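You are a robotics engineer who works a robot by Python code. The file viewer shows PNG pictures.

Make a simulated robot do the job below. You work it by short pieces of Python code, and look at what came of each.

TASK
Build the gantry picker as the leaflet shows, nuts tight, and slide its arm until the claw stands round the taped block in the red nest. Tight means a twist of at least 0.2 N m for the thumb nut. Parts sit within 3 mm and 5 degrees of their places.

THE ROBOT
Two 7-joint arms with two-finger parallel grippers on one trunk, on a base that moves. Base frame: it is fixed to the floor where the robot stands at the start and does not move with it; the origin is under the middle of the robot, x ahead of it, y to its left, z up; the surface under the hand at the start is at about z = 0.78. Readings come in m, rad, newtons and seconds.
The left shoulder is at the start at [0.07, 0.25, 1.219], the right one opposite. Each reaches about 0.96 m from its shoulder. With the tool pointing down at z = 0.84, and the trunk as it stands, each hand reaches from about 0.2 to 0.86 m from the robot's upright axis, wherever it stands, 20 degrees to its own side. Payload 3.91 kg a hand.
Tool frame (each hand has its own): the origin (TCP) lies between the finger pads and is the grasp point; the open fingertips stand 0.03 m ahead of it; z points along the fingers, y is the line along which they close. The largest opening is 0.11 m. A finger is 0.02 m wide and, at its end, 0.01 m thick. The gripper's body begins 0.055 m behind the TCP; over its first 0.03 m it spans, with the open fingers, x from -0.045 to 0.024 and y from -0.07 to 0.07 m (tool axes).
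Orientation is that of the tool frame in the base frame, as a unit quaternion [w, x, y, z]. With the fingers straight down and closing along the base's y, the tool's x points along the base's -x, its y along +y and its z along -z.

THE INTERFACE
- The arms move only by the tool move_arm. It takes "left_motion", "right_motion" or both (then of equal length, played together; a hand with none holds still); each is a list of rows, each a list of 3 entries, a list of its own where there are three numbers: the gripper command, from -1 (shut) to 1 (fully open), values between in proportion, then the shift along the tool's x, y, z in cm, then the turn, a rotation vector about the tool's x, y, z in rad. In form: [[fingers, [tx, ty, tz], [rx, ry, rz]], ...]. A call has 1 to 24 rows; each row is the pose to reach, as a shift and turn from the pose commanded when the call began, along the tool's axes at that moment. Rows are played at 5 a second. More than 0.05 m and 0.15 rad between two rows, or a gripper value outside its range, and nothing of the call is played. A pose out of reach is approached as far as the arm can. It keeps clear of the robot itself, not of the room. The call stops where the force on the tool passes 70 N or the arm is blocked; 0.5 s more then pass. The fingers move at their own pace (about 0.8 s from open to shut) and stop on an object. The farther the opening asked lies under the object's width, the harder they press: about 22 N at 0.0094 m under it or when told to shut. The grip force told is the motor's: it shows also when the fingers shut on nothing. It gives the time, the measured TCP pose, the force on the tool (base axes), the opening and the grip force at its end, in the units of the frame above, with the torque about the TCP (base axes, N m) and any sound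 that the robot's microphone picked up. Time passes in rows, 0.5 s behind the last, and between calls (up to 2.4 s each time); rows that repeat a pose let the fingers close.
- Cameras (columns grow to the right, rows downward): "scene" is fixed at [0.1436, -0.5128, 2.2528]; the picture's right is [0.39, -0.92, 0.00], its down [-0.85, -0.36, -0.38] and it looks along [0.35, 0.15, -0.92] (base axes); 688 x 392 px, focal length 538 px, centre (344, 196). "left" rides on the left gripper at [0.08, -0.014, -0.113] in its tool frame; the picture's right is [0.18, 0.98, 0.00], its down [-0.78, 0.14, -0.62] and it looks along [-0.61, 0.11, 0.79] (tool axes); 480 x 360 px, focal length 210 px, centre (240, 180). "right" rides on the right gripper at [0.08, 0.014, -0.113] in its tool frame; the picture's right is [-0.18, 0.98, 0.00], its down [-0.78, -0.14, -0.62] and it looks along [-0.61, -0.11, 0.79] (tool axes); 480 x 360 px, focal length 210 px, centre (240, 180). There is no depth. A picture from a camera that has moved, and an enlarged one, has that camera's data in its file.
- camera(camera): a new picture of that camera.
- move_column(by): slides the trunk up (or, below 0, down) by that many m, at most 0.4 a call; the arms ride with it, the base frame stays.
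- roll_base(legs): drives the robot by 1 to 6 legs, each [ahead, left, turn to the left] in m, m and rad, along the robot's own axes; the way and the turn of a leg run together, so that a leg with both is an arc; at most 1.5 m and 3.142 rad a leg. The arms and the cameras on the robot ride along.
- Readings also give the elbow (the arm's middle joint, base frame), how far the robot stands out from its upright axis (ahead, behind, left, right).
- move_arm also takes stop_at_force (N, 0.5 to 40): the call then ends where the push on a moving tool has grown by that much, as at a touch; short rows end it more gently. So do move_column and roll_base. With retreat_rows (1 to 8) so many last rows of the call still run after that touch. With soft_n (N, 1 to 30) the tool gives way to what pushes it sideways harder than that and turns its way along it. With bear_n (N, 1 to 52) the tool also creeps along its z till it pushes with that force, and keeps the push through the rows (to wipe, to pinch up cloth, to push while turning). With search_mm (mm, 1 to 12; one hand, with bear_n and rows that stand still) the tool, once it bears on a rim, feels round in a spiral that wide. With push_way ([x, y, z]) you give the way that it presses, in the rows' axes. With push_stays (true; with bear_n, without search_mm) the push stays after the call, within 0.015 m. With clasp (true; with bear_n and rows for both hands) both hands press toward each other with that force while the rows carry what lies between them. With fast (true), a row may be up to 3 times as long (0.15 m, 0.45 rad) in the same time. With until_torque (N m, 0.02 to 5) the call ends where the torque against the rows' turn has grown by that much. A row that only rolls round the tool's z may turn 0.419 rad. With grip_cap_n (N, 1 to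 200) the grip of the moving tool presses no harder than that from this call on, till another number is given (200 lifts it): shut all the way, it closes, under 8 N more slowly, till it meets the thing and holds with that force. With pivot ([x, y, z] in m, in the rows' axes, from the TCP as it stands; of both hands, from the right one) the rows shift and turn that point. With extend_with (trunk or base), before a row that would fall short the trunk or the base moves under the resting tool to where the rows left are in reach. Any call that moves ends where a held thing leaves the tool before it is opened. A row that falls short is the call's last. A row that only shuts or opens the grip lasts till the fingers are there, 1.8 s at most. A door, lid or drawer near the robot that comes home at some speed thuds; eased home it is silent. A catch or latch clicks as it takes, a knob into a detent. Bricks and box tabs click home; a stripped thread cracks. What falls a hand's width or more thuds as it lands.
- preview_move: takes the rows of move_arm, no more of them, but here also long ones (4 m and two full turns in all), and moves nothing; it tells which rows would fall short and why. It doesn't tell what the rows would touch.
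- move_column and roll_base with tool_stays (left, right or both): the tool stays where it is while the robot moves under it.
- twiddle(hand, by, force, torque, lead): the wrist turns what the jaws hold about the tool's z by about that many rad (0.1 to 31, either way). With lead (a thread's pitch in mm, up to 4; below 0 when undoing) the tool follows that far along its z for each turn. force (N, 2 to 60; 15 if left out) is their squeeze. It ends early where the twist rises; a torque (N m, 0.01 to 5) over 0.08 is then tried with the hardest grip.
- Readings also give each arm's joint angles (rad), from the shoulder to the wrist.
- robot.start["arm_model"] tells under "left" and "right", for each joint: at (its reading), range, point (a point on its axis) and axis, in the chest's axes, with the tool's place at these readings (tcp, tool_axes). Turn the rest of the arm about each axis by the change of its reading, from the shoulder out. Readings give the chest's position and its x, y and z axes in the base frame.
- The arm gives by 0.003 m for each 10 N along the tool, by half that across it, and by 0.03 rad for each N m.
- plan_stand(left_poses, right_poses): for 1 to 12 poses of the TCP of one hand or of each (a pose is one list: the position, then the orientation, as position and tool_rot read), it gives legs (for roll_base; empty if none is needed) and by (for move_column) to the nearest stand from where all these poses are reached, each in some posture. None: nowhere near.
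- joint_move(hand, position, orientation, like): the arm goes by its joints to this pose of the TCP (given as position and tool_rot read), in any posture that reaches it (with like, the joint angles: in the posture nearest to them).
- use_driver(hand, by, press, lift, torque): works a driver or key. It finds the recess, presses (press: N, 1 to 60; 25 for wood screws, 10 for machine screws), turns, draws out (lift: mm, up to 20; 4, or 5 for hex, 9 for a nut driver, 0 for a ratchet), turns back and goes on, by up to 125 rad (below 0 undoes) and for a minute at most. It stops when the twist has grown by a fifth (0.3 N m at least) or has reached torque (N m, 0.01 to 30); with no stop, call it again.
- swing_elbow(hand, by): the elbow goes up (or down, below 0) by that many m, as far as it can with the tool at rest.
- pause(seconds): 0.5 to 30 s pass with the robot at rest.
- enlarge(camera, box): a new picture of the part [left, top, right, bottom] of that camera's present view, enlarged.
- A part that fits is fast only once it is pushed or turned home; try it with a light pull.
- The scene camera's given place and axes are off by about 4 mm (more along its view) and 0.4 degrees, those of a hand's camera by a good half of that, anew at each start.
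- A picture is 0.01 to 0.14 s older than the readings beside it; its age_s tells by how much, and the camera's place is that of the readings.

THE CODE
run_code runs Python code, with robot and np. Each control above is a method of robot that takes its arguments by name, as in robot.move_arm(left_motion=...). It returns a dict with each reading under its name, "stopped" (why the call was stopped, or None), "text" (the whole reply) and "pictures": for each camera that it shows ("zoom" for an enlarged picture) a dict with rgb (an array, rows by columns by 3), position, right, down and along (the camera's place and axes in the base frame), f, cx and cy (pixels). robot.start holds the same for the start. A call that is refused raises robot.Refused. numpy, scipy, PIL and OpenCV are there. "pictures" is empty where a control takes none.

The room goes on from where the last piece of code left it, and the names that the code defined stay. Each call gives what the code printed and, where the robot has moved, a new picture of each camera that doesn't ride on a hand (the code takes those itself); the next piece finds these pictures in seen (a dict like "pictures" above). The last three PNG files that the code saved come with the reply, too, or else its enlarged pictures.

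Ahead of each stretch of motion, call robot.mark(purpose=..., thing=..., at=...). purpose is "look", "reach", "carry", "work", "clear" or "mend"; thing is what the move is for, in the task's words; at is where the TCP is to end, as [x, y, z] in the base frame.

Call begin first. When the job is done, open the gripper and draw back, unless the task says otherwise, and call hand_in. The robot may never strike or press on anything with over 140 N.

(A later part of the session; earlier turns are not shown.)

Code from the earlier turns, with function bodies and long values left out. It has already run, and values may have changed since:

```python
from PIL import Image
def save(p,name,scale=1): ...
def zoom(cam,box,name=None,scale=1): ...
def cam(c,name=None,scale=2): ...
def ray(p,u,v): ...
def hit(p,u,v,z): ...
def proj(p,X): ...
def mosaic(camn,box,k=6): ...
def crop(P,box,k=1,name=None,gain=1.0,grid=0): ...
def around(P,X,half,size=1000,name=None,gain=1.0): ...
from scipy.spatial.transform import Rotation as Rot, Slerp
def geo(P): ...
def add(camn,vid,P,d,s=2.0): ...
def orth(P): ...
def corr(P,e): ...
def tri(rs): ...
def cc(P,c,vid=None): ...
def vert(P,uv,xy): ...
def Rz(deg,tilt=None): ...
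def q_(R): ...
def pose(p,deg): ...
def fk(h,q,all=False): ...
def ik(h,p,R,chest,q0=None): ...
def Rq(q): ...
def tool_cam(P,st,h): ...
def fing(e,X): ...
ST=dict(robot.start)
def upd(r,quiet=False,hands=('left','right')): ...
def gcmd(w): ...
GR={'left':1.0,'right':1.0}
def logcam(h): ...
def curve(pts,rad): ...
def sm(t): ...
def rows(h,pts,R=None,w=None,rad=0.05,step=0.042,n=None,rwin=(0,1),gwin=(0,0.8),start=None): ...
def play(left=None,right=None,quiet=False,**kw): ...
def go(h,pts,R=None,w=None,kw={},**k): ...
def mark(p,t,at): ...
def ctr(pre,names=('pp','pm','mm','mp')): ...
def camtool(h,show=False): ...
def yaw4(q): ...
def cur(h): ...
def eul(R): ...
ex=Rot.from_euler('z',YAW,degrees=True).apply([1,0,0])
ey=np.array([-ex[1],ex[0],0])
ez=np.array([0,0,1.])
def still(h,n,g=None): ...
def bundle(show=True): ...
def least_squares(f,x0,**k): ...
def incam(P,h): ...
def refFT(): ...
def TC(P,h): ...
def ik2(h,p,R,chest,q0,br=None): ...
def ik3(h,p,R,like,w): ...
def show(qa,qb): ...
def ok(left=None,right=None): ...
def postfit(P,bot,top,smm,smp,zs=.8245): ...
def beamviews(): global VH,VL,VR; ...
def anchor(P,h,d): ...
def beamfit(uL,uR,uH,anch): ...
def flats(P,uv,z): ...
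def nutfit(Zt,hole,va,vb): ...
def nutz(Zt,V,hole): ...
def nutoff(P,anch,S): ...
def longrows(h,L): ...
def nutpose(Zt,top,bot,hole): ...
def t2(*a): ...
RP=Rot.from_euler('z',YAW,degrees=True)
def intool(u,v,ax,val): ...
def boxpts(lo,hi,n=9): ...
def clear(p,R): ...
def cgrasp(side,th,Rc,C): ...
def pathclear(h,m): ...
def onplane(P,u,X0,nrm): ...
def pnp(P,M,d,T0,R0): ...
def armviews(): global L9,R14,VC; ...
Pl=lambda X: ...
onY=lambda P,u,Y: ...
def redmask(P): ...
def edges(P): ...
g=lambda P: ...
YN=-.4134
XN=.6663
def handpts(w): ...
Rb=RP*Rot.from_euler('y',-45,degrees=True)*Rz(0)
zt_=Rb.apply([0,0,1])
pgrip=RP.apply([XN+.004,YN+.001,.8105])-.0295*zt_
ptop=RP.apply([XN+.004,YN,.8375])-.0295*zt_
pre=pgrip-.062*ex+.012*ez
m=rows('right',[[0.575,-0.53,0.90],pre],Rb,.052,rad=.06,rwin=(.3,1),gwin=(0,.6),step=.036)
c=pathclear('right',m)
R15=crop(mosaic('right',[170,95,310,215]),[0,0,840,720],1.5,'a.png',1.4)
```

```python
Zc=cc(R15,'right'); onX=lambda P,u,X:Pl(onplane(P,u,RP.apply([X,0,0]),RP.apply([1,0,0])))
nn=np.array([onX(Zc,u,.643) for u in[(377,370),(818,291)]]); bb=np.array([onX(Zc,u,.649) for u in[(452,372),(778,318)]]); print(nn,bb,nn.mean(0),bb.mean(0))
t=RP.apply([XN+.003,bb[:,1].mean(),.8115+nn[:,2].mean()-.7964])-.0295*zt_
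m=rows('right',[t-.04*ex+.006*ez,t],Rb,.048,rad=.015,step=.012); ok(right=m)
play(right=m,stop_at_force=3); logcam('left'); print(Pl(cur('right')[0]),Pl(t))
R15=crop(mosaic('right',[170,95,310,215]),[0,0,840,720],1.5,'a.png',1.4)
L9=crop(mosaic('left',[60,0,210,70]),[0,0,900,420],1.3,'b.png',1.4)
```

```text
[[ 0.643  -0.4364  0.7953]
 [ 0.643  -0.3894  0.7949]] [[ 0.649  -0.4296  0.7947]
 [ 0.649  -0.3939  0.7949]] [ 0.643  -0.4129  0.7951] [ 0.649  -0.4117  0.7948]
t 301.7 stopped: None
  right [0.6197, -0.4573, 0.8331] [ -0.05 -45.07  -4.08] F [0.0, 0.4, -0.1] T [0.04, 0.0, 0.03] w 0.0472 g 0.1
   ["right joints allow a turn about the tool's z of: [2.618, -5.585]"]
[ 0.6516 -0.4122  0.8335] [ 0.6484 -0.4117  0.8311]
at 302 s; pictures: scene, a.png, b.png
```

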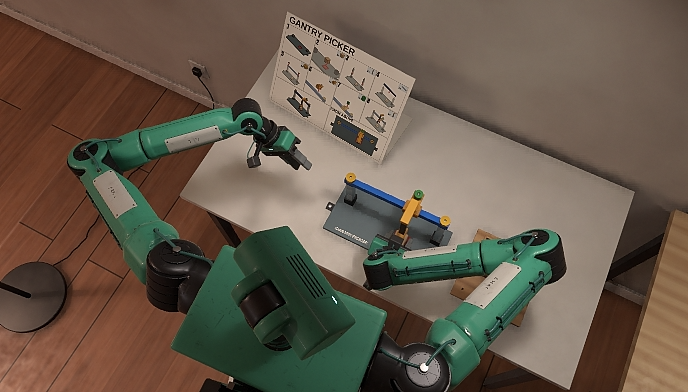

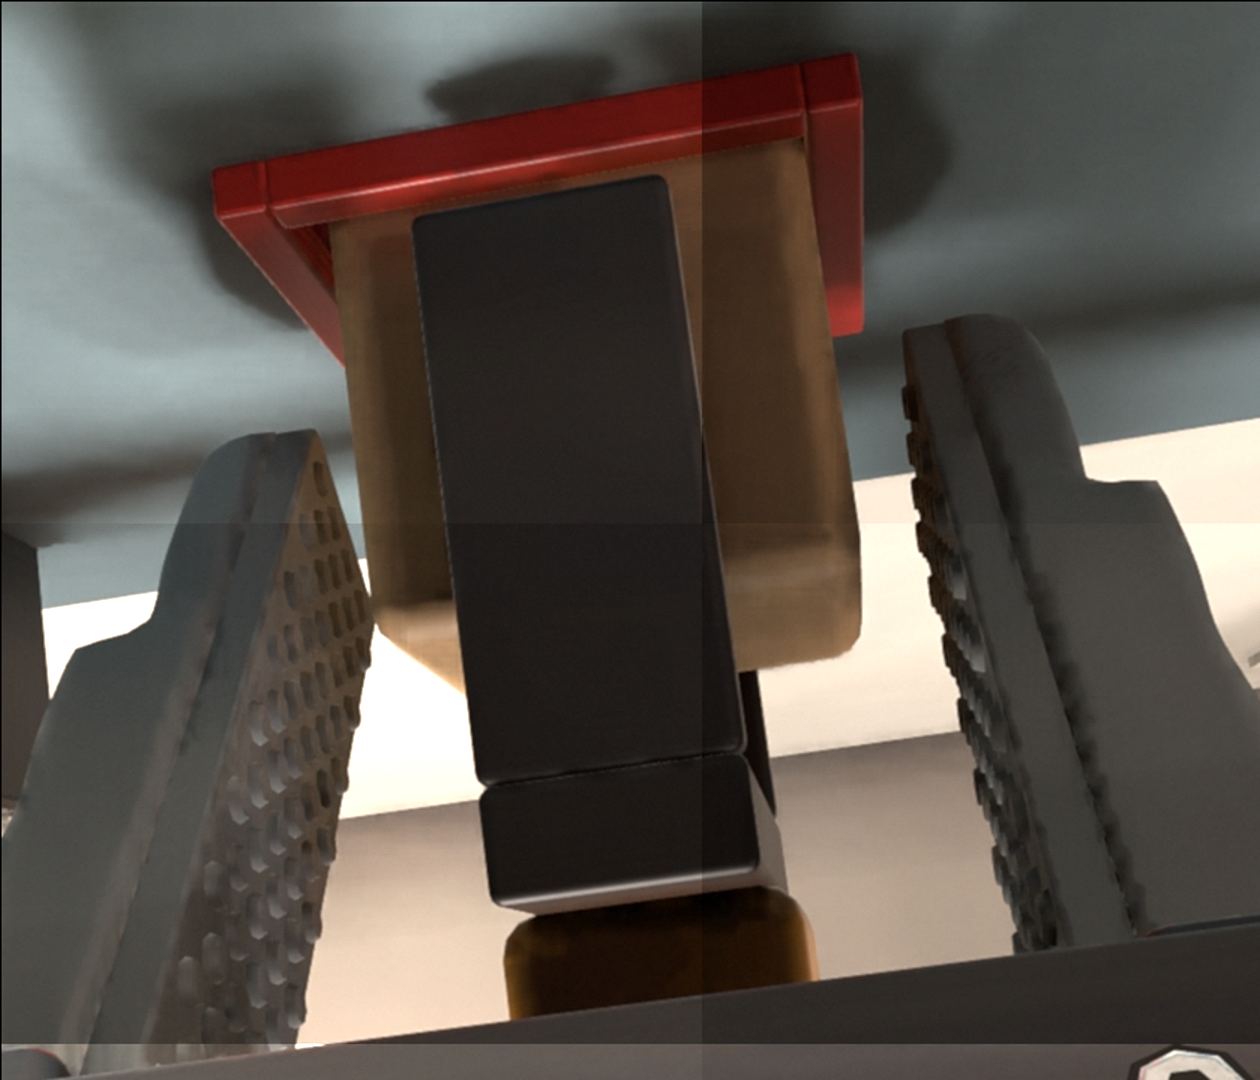

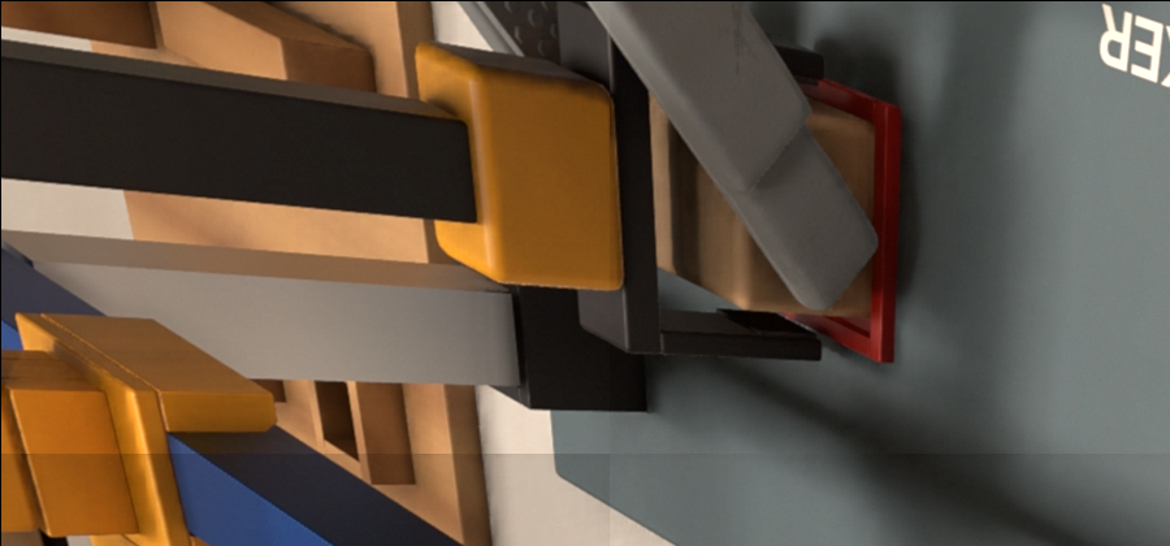

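```python
play(right=[[gcmd(.041),[0,0,0],[0,0,0]],[gcmd(.022),[0,0,0],[0,0,0]]])
Ra_=crop(mosaic('right',[185,95,275,185]),[0,0,540,540],1.5,None,1.5)
p,R=cur('right'); mark('work','taped block',p); d=R.inv().apply(.0013*ex-.0013*ey+.0014*ez)*100
play(right=[[GR['right'],(d*s).tolist(),[0,0,0]] for s in(.5,1,1,1)]); print(Pl(cur('right')[0])-Pl(p))
Rb_=crop(mosaic('right',[185,95,275,185]),[0,0,540,540],1.5,None,1.5)
Image.fromarray(np.hstack([Ra_['rgb'],Rb_['rgb']])).save('a.png')
L9=crop(mosaic('left',[60,0,210,70]),[0,0,900,420],1.3,'b.png',1.4)
```

```text
t 302.7 stopped: None
  right [0.6196, -0.4567, 0.8337] [ -0.2  -44.97  -4.01] F [-0.3, -0.2, -0.1] T [0.02, -0.01, -0.01] w 0.0353 g 22.2
   ["right joints allow a turn about the tool's z of: [2.618, -5.585]"]
t 303.6 stopped: None
  right [0.6206, -0.4589, 0.834] [ -0.2  -44.97  -4.01] F [-0.2, 0.7, -0.8] T [-0.02, -0.01, -0.02] w 0.0353 g 21.3
   ["right joints allow a turn about the tool's z of: [2.618, -5.585]"]
[ 0.0014 -0.0037  0.0015]
at 304 s; pictures: scene, a.png, b.png
```

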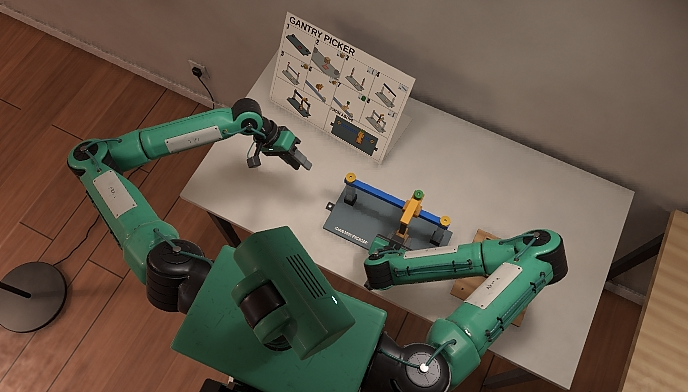

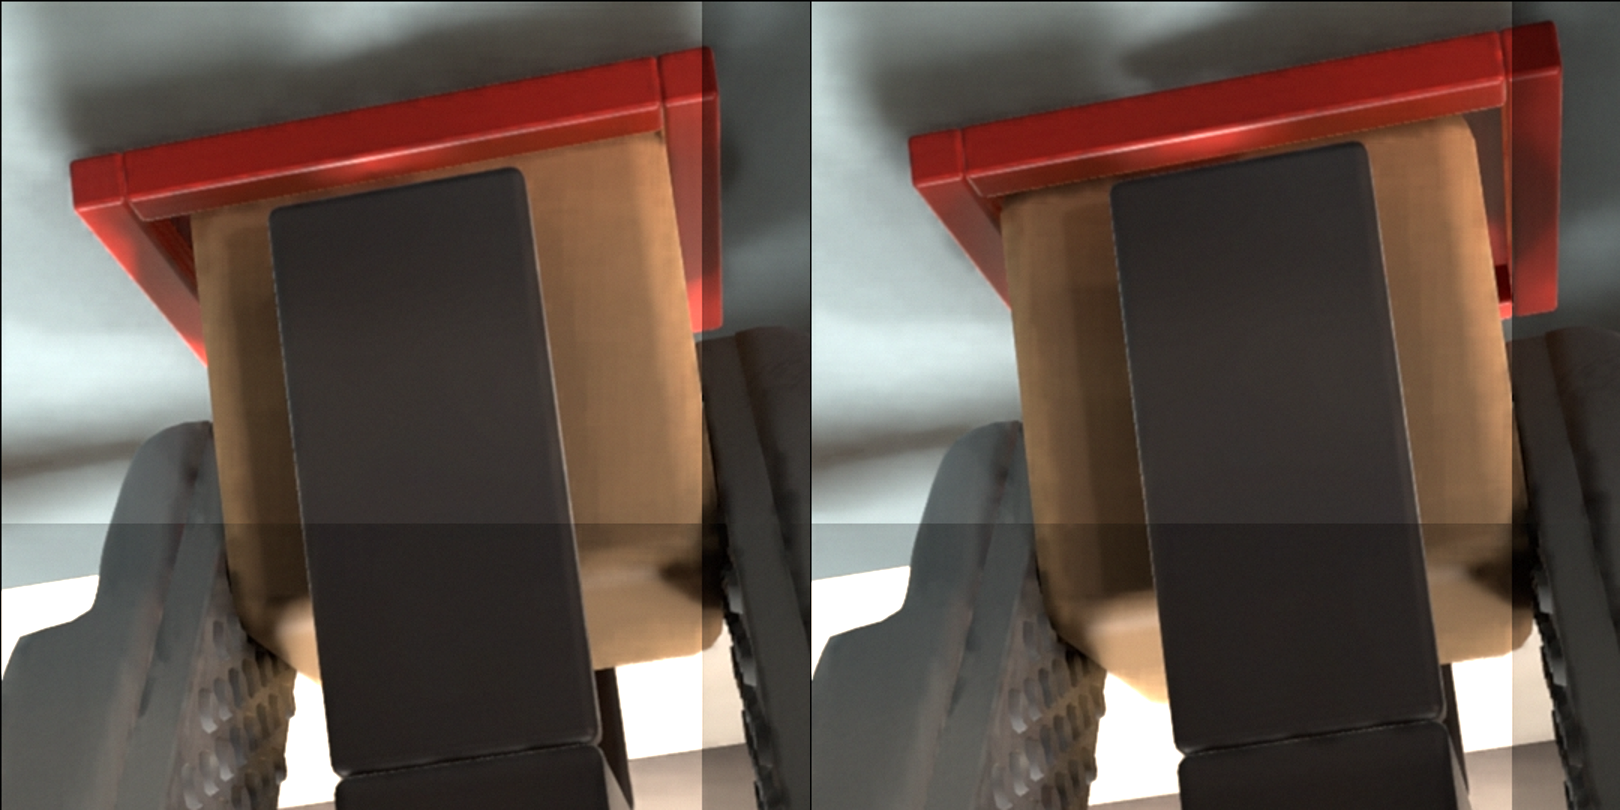

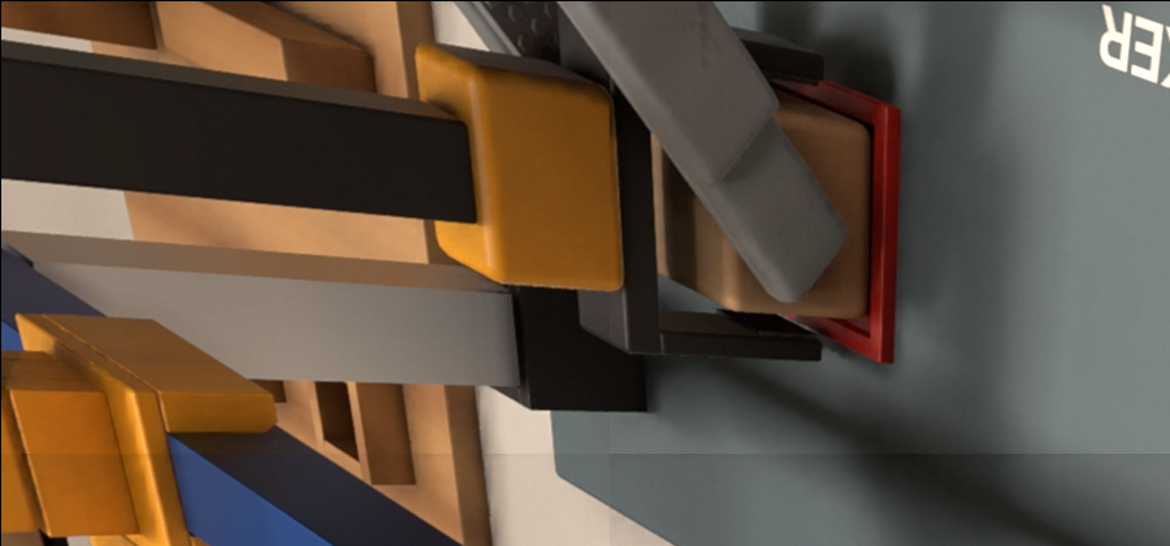

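```python
p,R=cur('right'); d0=R.inv().apply(.0004*ey-.0015*ez)*100; d1=R.inv().apply(.0025*ex-.0085*ez)*100; g=GR['right']
mark('work','taped block',p-.0015*ez)
play(right=[[g,d0.tolist(),[0,0,0]]]+[[g,(d0+d1*s).tolist(),[0,0,0]] for s in [.25,.5,.75]+[1]*13]); print(Pl(cur('right')[0])-Pl(p))
Rb_=crop(mosaic('right',[185,95,275,185]),[0,0,540,540],1.5,'a.png',1.5)
L9=crop(mosaic('left',[60,0,210,70]),[0,0,900,420],1.3,'b.png',1.4)
```

```text
t 307.1 stopped: None
  right [0.6201, -0.4593, 0.8308] [ -0.12 -45.44  -4.18] F [-2.8, -1.3, 18.8] T [-0.04, -0.12, 0.0] w 0.0353 g 21.6
   ["right joints allow a turn about the tool's z of: [2.618, -5.585]"]
[ 0.0008  0.0009 -0.0041]
at 307 s; pictures: scene, a.png, b.png
```

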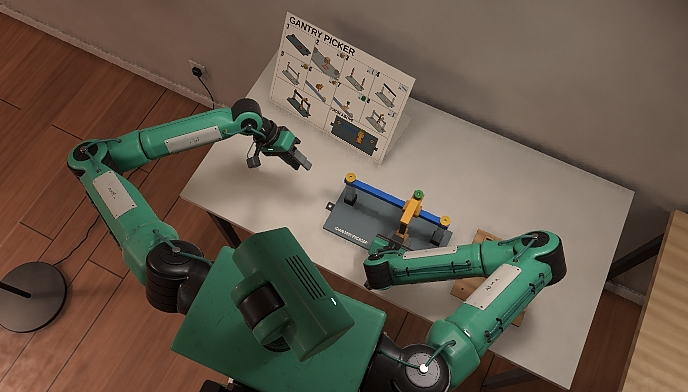

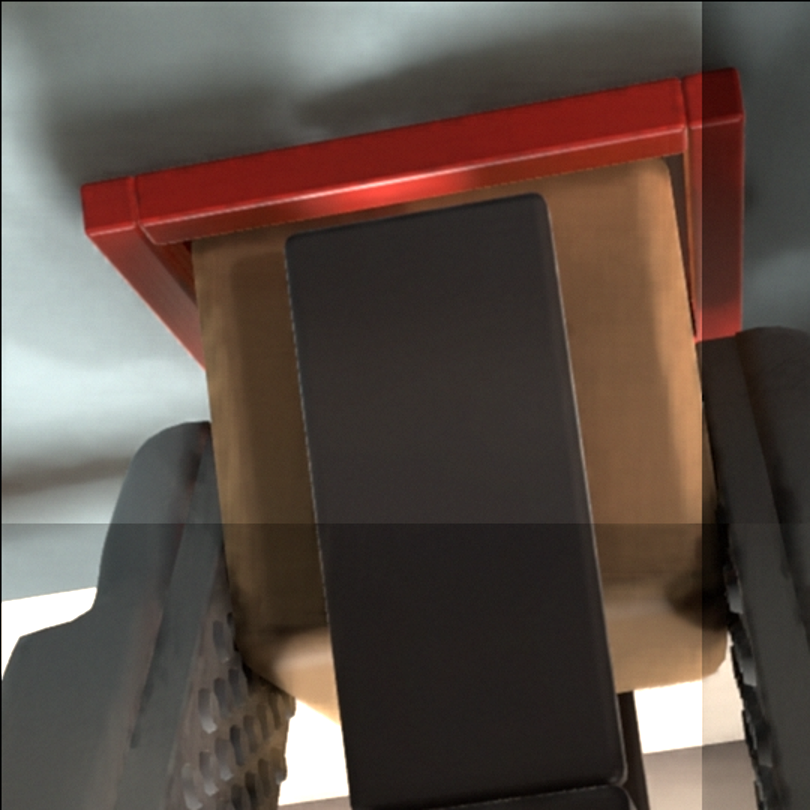

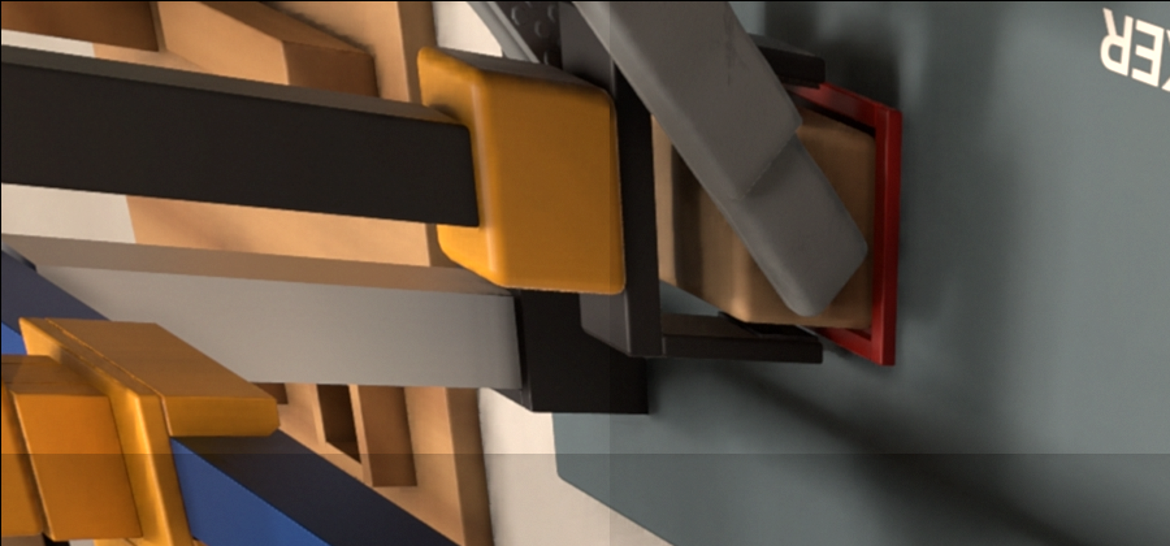

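```python
p,R=cur('right'); d=R.inv().apply(-.002*ex+.008*ez)*100
play(right=[[g,(d*s).tolist(),[0,0,0]] for s in(.4,.75,1,1,1,1)]); print(Pl(cur('right')[0])-Pl(p))
Ra_=crop(mosaic('right',[185,95,275,185]),[0,0,540,540],1.5,None,1.5)
Image.fromarray(np.hstack([Rb_['rgb'],Ra_['rgb']])).save('a.png')
L9=crop(mosaic('left',[60,0,210,70]),[0,0,900,420],1.3,'b.png',1.4)
```

```text
t 308.4 stopped: None
  right [0.6194, -0.4587, 0.8334] [ -0.26 -44.93  -3.86] F [-0.3, 0.1, 0.9] T [0.0, -0.02, 0.0] w 0.0353 g 21.9
   ["right joints allow a turn about the tool's z of: [2.618, -5.585]"]
[-0.0006 -0.0004  0.0026]
at 308 s; pictures: scene, a.png, b.png
```

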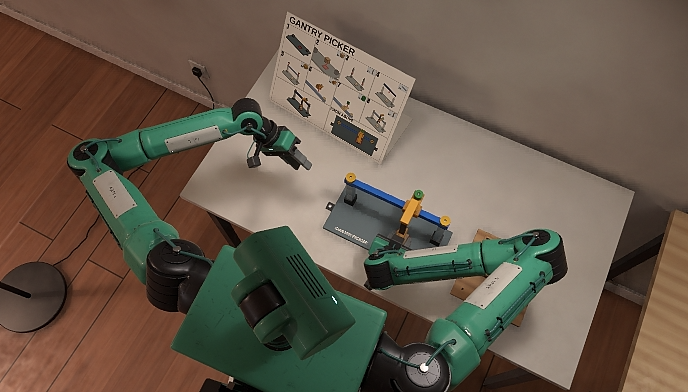

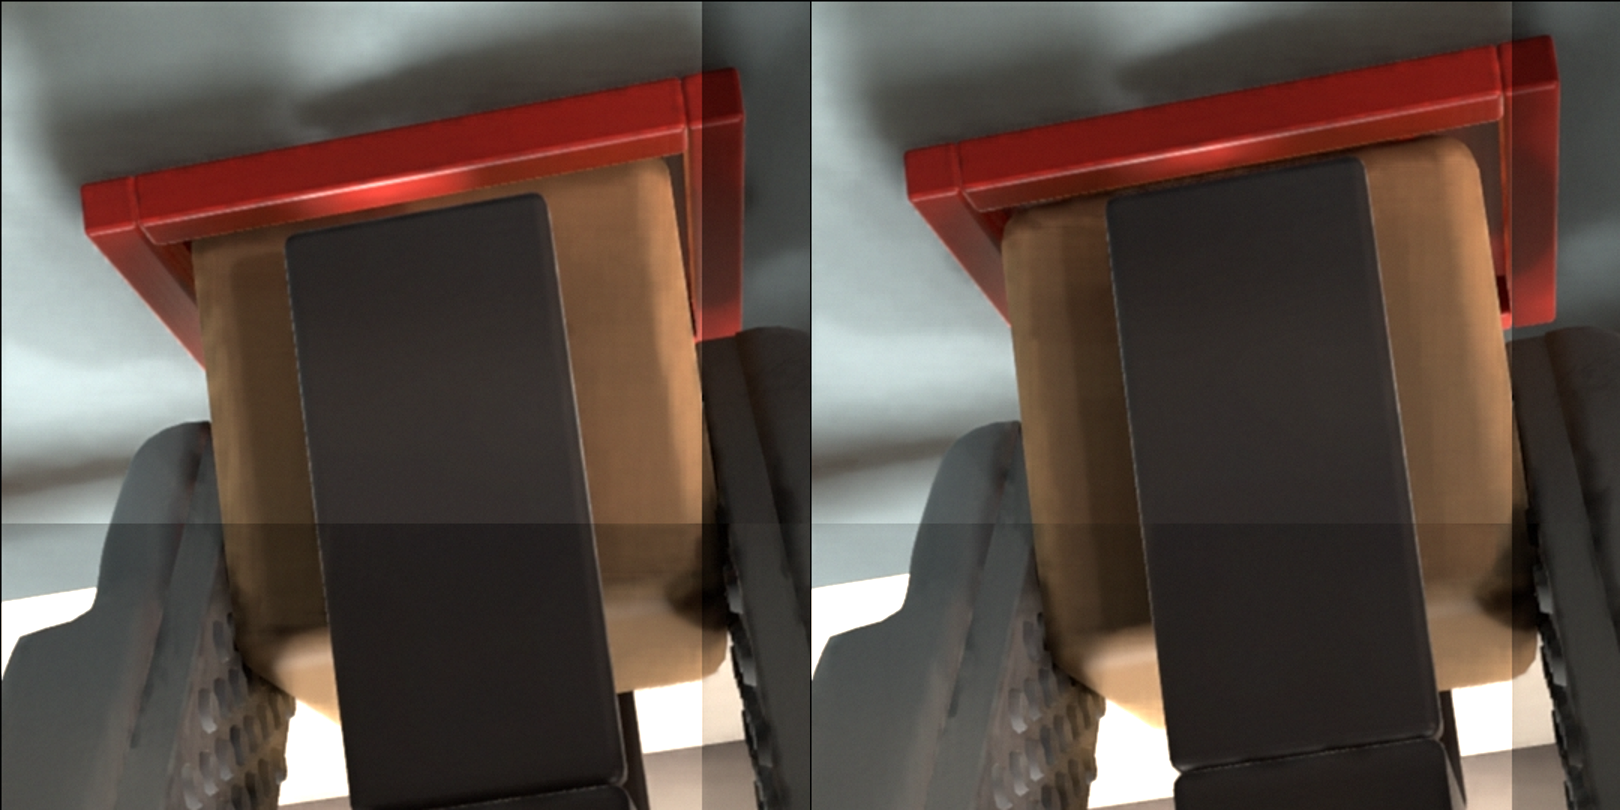

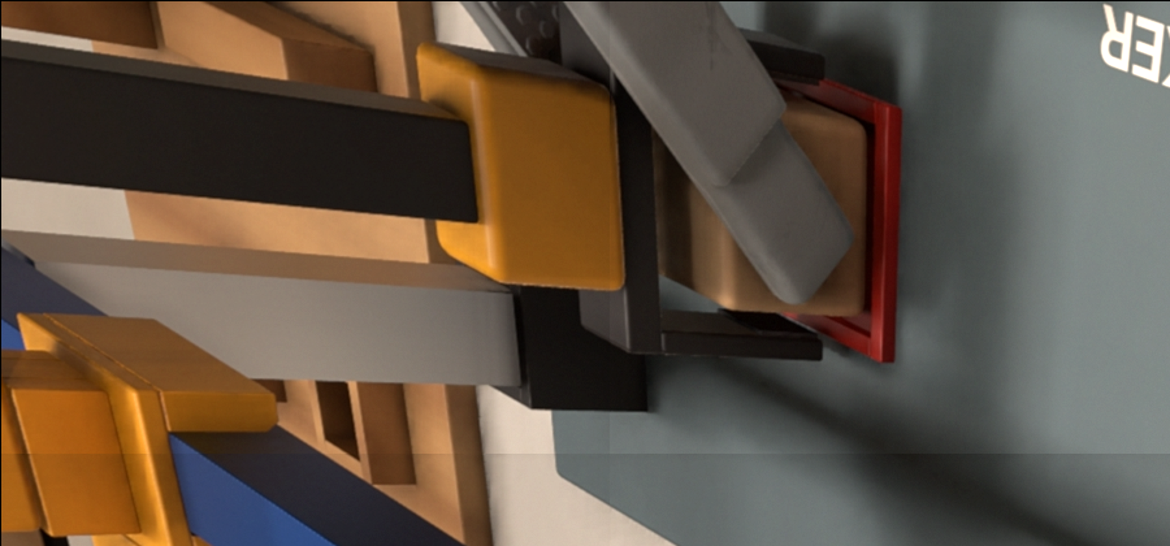

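```python
p,R=cur('right'); T=lambda v:(R.inv().apply(v)*100).tolist(); z0=[0,0,0]; dn=-.0029*ez+.0003*ex; go_=gcmd(.044)
m=[[g,T(dn*.6),z0],[g,T(dn),z0],[g,T(dn),z0],[go_,T(dn),z0]]+[[go_,T(dn+h*ez),z0] for h in(.008,.018,.026,.030,.030)]+[[gcmd(.031),T(dn+.030*ez),z0]]
mark('reach','taped block',p+dn+.03*ez); ok(right=m); play(right=m); logcam('left'); print(Pl(cur('right')[0]))
R15=crop(mosaic('right',[180,65,290,215]),[0,0,660,900],1.3,'a.png',1.4)
L9=crop(mosaic('left',[60,0,210,70]),[0,0,900,420],1.3,'b.png',1.4)
```

```text
t 311.0 stopped: None
  right [0.6212, -0.4593, 0.8595] [ -0.34 -45.19  -3.95] F [0.9, 0.2, 1.2] T [0.0, -0.01, 0.0] w 0.0312 g 0.0
   ["right joints allow a turn about the tool's z of: [2.618, -5.585]"]
[ 0.6518 -0.4141  0.8598]
at 311 s; pictures: scene, a.png, b.png
```

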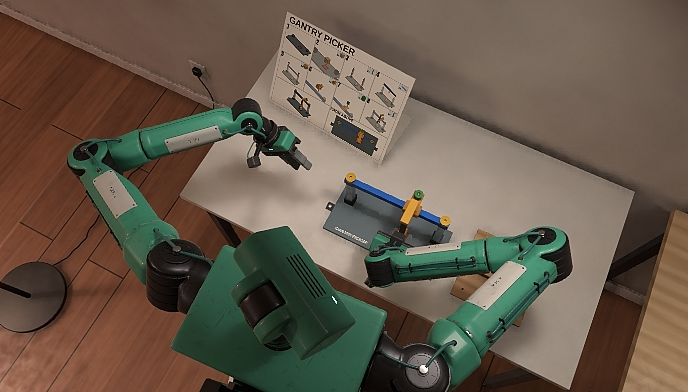

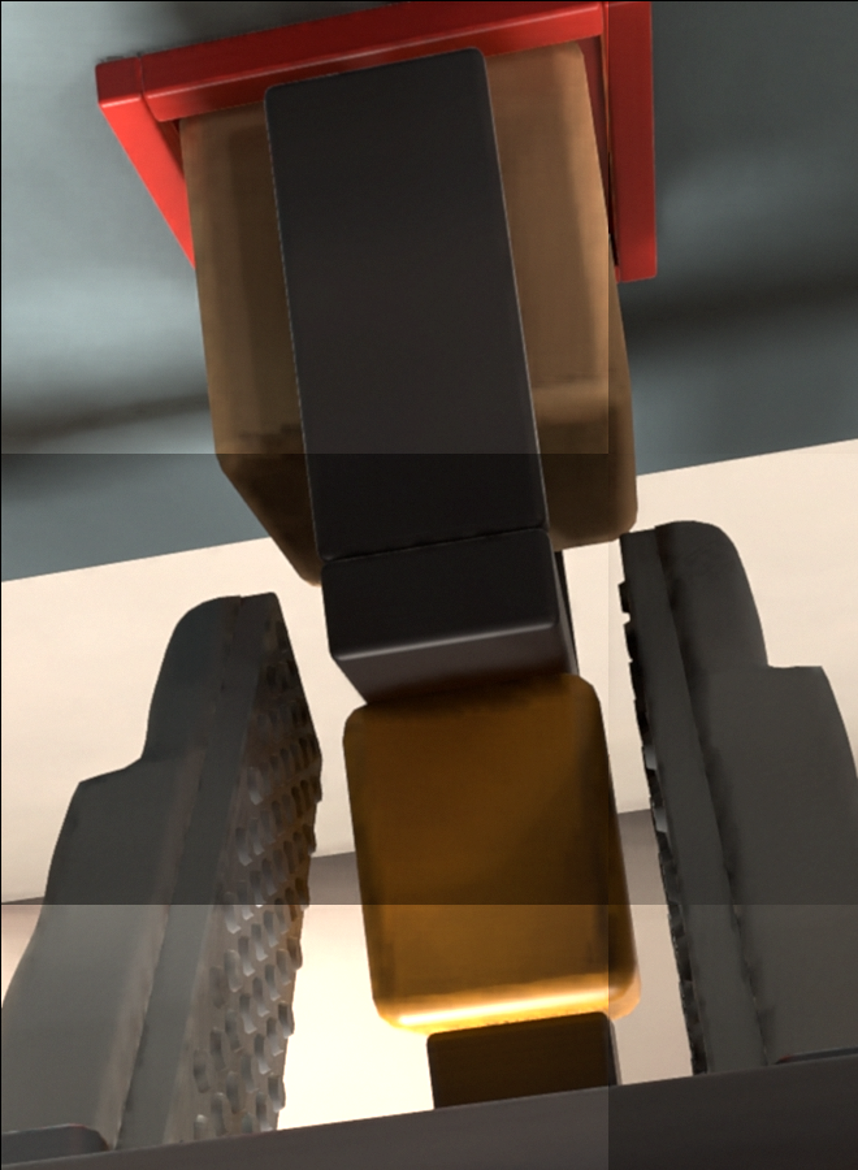

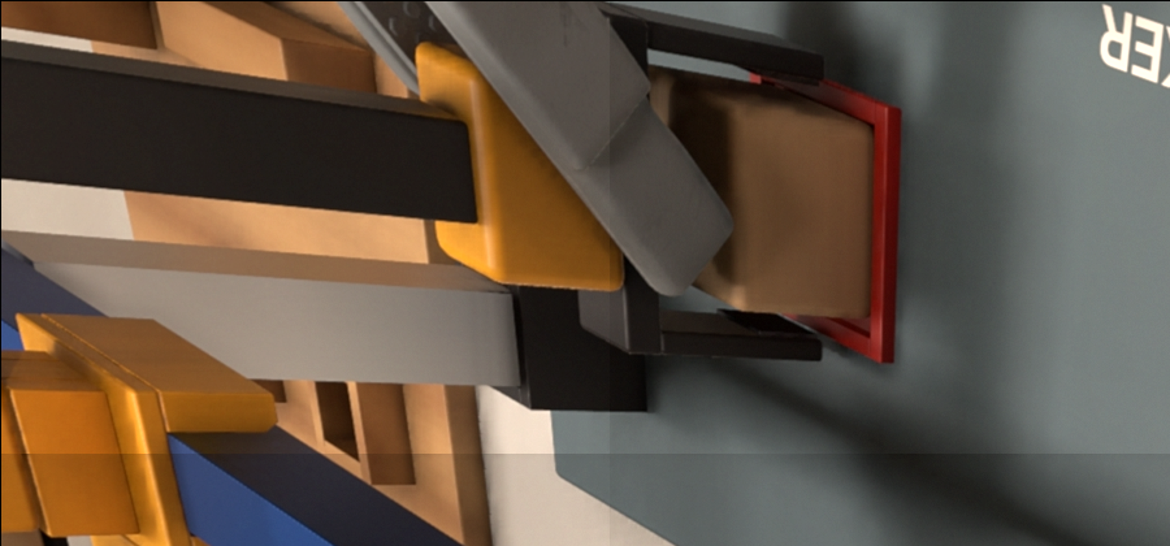

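```python
Zc=cc(R15,'right'); p,R=cur('right')
cb_=np.array([onX(Zc,u,.6505) for u in[(345,760),(604,720),(372,985),(632,945)]]); print(cb_,Pl(p)); dy=cb_[:,1].mean()-Pl(p)[1]; print(dy)
assert abs(dy)<.003 and cb_[1,1]-cb_[0,1]<.0235
T=lambda v:(R.inv().apply(v)*100).tolist(); gp=gcmd(.026); s=dy*ey
mark('work','taped block',p-.003*ez)
m=[[GR['right'],T(s),z0],[gp,T(s),z0],[gp,T(s-.0015*ez),z0]]+[[gp,T(s-.003*ez+k*(-.013*ez+.002*ex)),z0] for k in [0,.2,.4,.6,.8]+[1]*12]
play(right=m); logcam('left'); print(Pl(cur('right')[0]))
R15=crop(mosaic('right',[180,55,290,215]),[0,0,660,960],1,'a.png',1.4)
```

```text
[[ 0.6505 -0.4234  0.853 ]
 [ 0.6505 -0.4014  0.853 ]
 [ 0.6505 -0.4233  0.8722]
 [ 0.6505 -0.4017  0.8718]] [ 0.6518 -0.4141  0.8598]
0.0016427429617509315
t 315.3 stopped: None
  right [0.6213, -0.4569, 0.8545] [ -0.16 -46.31  -4.29] F [-0.8, -1.8, 30.9] T [-0.09, -0.44, -0.05] w 0.0268 g 0.9
   ["right joints allow a turn about the tool's z of: [2.618, -5.585]"]
[ 0.6521 -0.4091  0.8548]
at 315 s; pictures: scene, a.png
```

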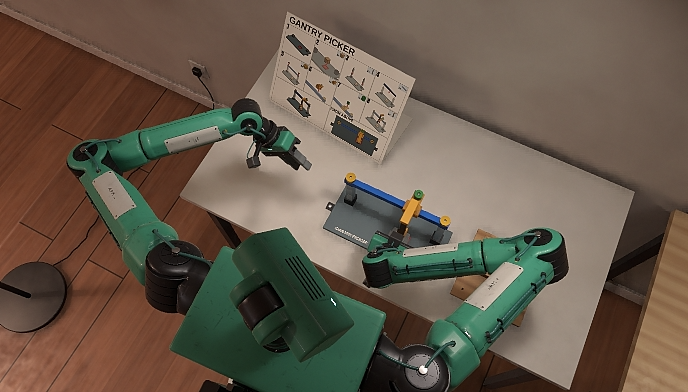

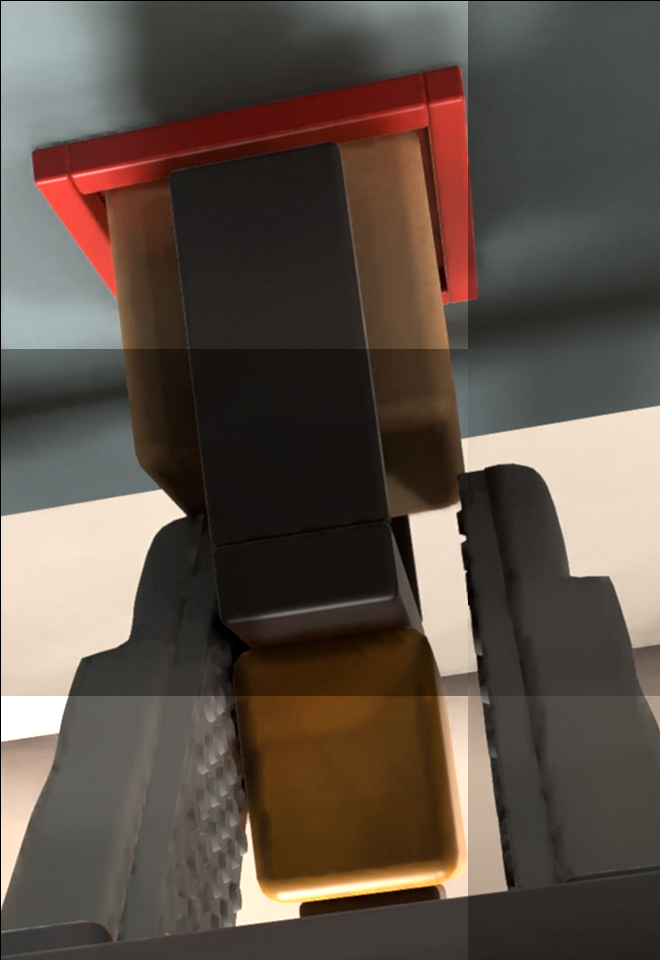

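```python
p,R=cur('right'); T=lambda v:(R.inv().apply(v)*100).tolist(); up=.016*ez-.002*ex-.001*ey
mark('clear','taped block',p-.07*ex)
play(right=[[gp,T(up*.35),z0],[gp,T(up*.7),z0],[gp,T(up),z0],[gcmd(.044),T(up),z0]]); logcam('left')
R15=crop(mosaic('right',[180,55,290,215]),[0,0,660,960],1.3,'a.png',1.4)
```

```text
t 316.5 stopped: None
  right [0.6207, -0.4588, 0.8614] [  0.02 -45.18  -4.23] F [0.0, 0.4, -0.6] T [0.02, 0.0, -0.01] w 0.0444 g 0.1
   ["right joints allow a turn about the tool's z of: [2.618, -5.585]"]
at 317 s; pictures: scene, a.png
```

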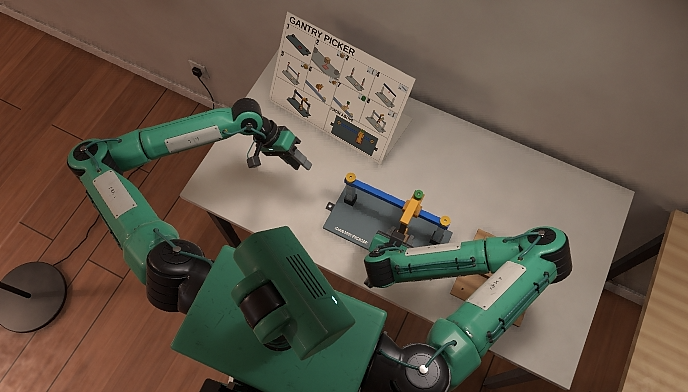

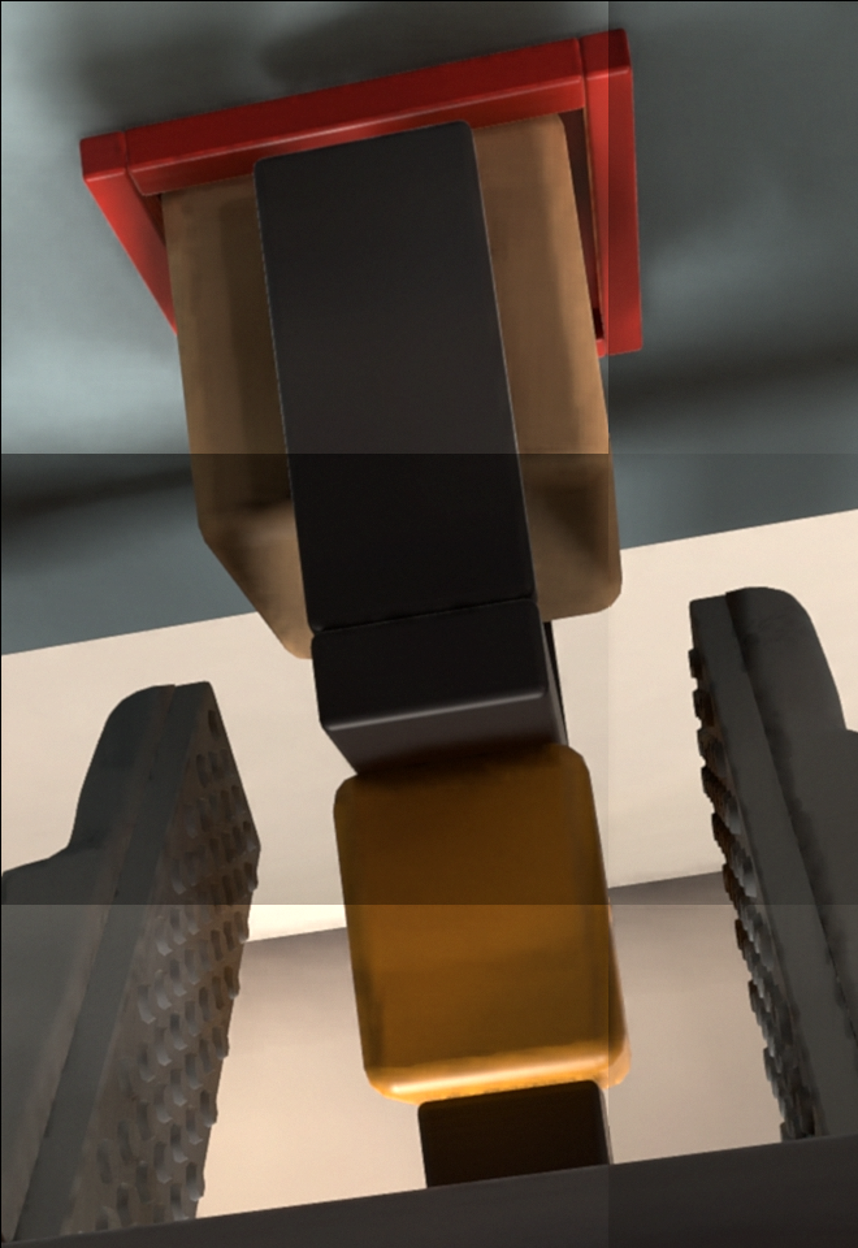

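```python
Zc=cc(R15,'right'); n_=np.mean([onX(Zc,u,.643) for u in[(82,179),(632,64)]],0); b_=np.mean([onX(Zc,u,.650) for u in[(162,196),(564,118)]],0); j_=np.mean([onX(Zc,u,.6385) for u in[(253,161),(471,121)]],0); print(b_[1]-n_[1],j_[1]-n_[1])
assert abs(j_[1]-n_[1])<.0015
p,R=cur('right'); HAND=handpts(.06); t=np.array([0.56,-0.57,0.93])
m=rows('right',[p-.078*ex-.008*ez,t],RP*Rot.from_euler('y',-15,degrees=True)*Rz(0),.06,rad=.02,step=.03,rwin=(.35,1)); c=pathclear('right',m); print(c); ok(right=m); assert c.min()>.010
mark('clear','taped block',t); play(right=m); logcam('left')
MF=crop(mosaic('scene',[320,165,460,285]),[0,0,840,720],2,'a.png',1.4)
L9=crop(mosaic('left',[20,0,260,135]),[0,0,1440,810],1,'b.png',1.4)
```

```text
-0.00046589205662789235 0.001078748542424568
[0.019 0.019 0.025 0.035 0.032 0.036 0.046 0.06  0.062 0.064]
Traceback (most recent call last):
  File "code102", line 5, in <module>
    m=rows('right',[p-.078*ex-.008*ez,t],RP*Rot.from_euler('y',-15,degrees=True)*Rz(0),.06,rad=.02,step=.03,rwin=(.35,1)); c=pathclear('right',m); print(c); ok(right=m); assert c.min()>.010
                                                                                                                                                             ~~^^^^^^^^^
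  File "code30", line 5, in ok
    if not t.startswith('every row is in reach'): raise RuntimeError(t)
                                                  ^^^^^^^^^^^^^^^^^^^^^
RuntimeError: right hand would fall short: row 7, 8, 9 (row 7: joint 4 at its end (1 is at the shoulder); short by 0.029 m and 0.105 rad; another posture of the arm reaches the last pose; with extend_with the robot looks for a place from which the rows are in reach)
at 317 s; pictures: scene
```

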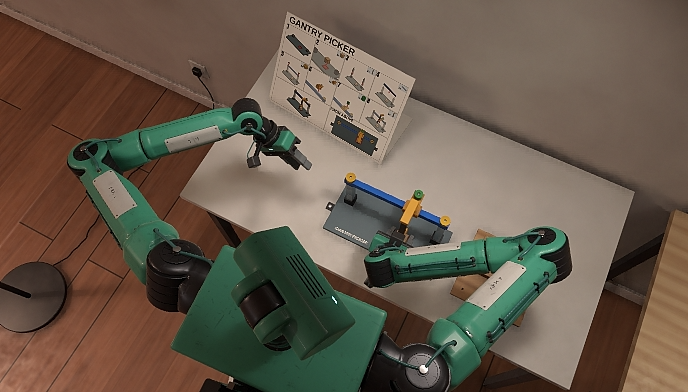

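```python
t=np.array([0.55,-0.60,0.885])
m=rows('right',[p-.075*ex-.014*ez,t],RP*Rot.from_euler('y',-8,degrees=True)*Rz(0),.06,rad=.02,step=.03,rwin=(.25,1)); c=pathclear('right',m); print(c); ok(right=m); assert c.min()>.012
mark('clear','taped block',t); play(right=m); logcam('left')
MF=crop(mosaic('scene',[320,165,460,285]),[0,0,840,720],2,'a.png',1.4)
L9=crop(mosaic('left',[20,0,260,135]),[0,0,1440,810],1,'b.png',1.4)
```

```text
[0.019 0.019 0.026 0.03  0.033 0.042 0.05  0.056 0.06  0.061]
t 319.0 stopped: None
  right [0.5535, -0.5995, 0.884] [-0.21 -7.7  -3.78] F [0.5, 1.6, 0.4] T [0.0, 0.0, -0.04] w 0.0601 g 0.0
   ["right joints allow a turn about the tool's z of: [1.571, -4.712]"]
at 319 s; pictures: scene, a.png, b.png
```

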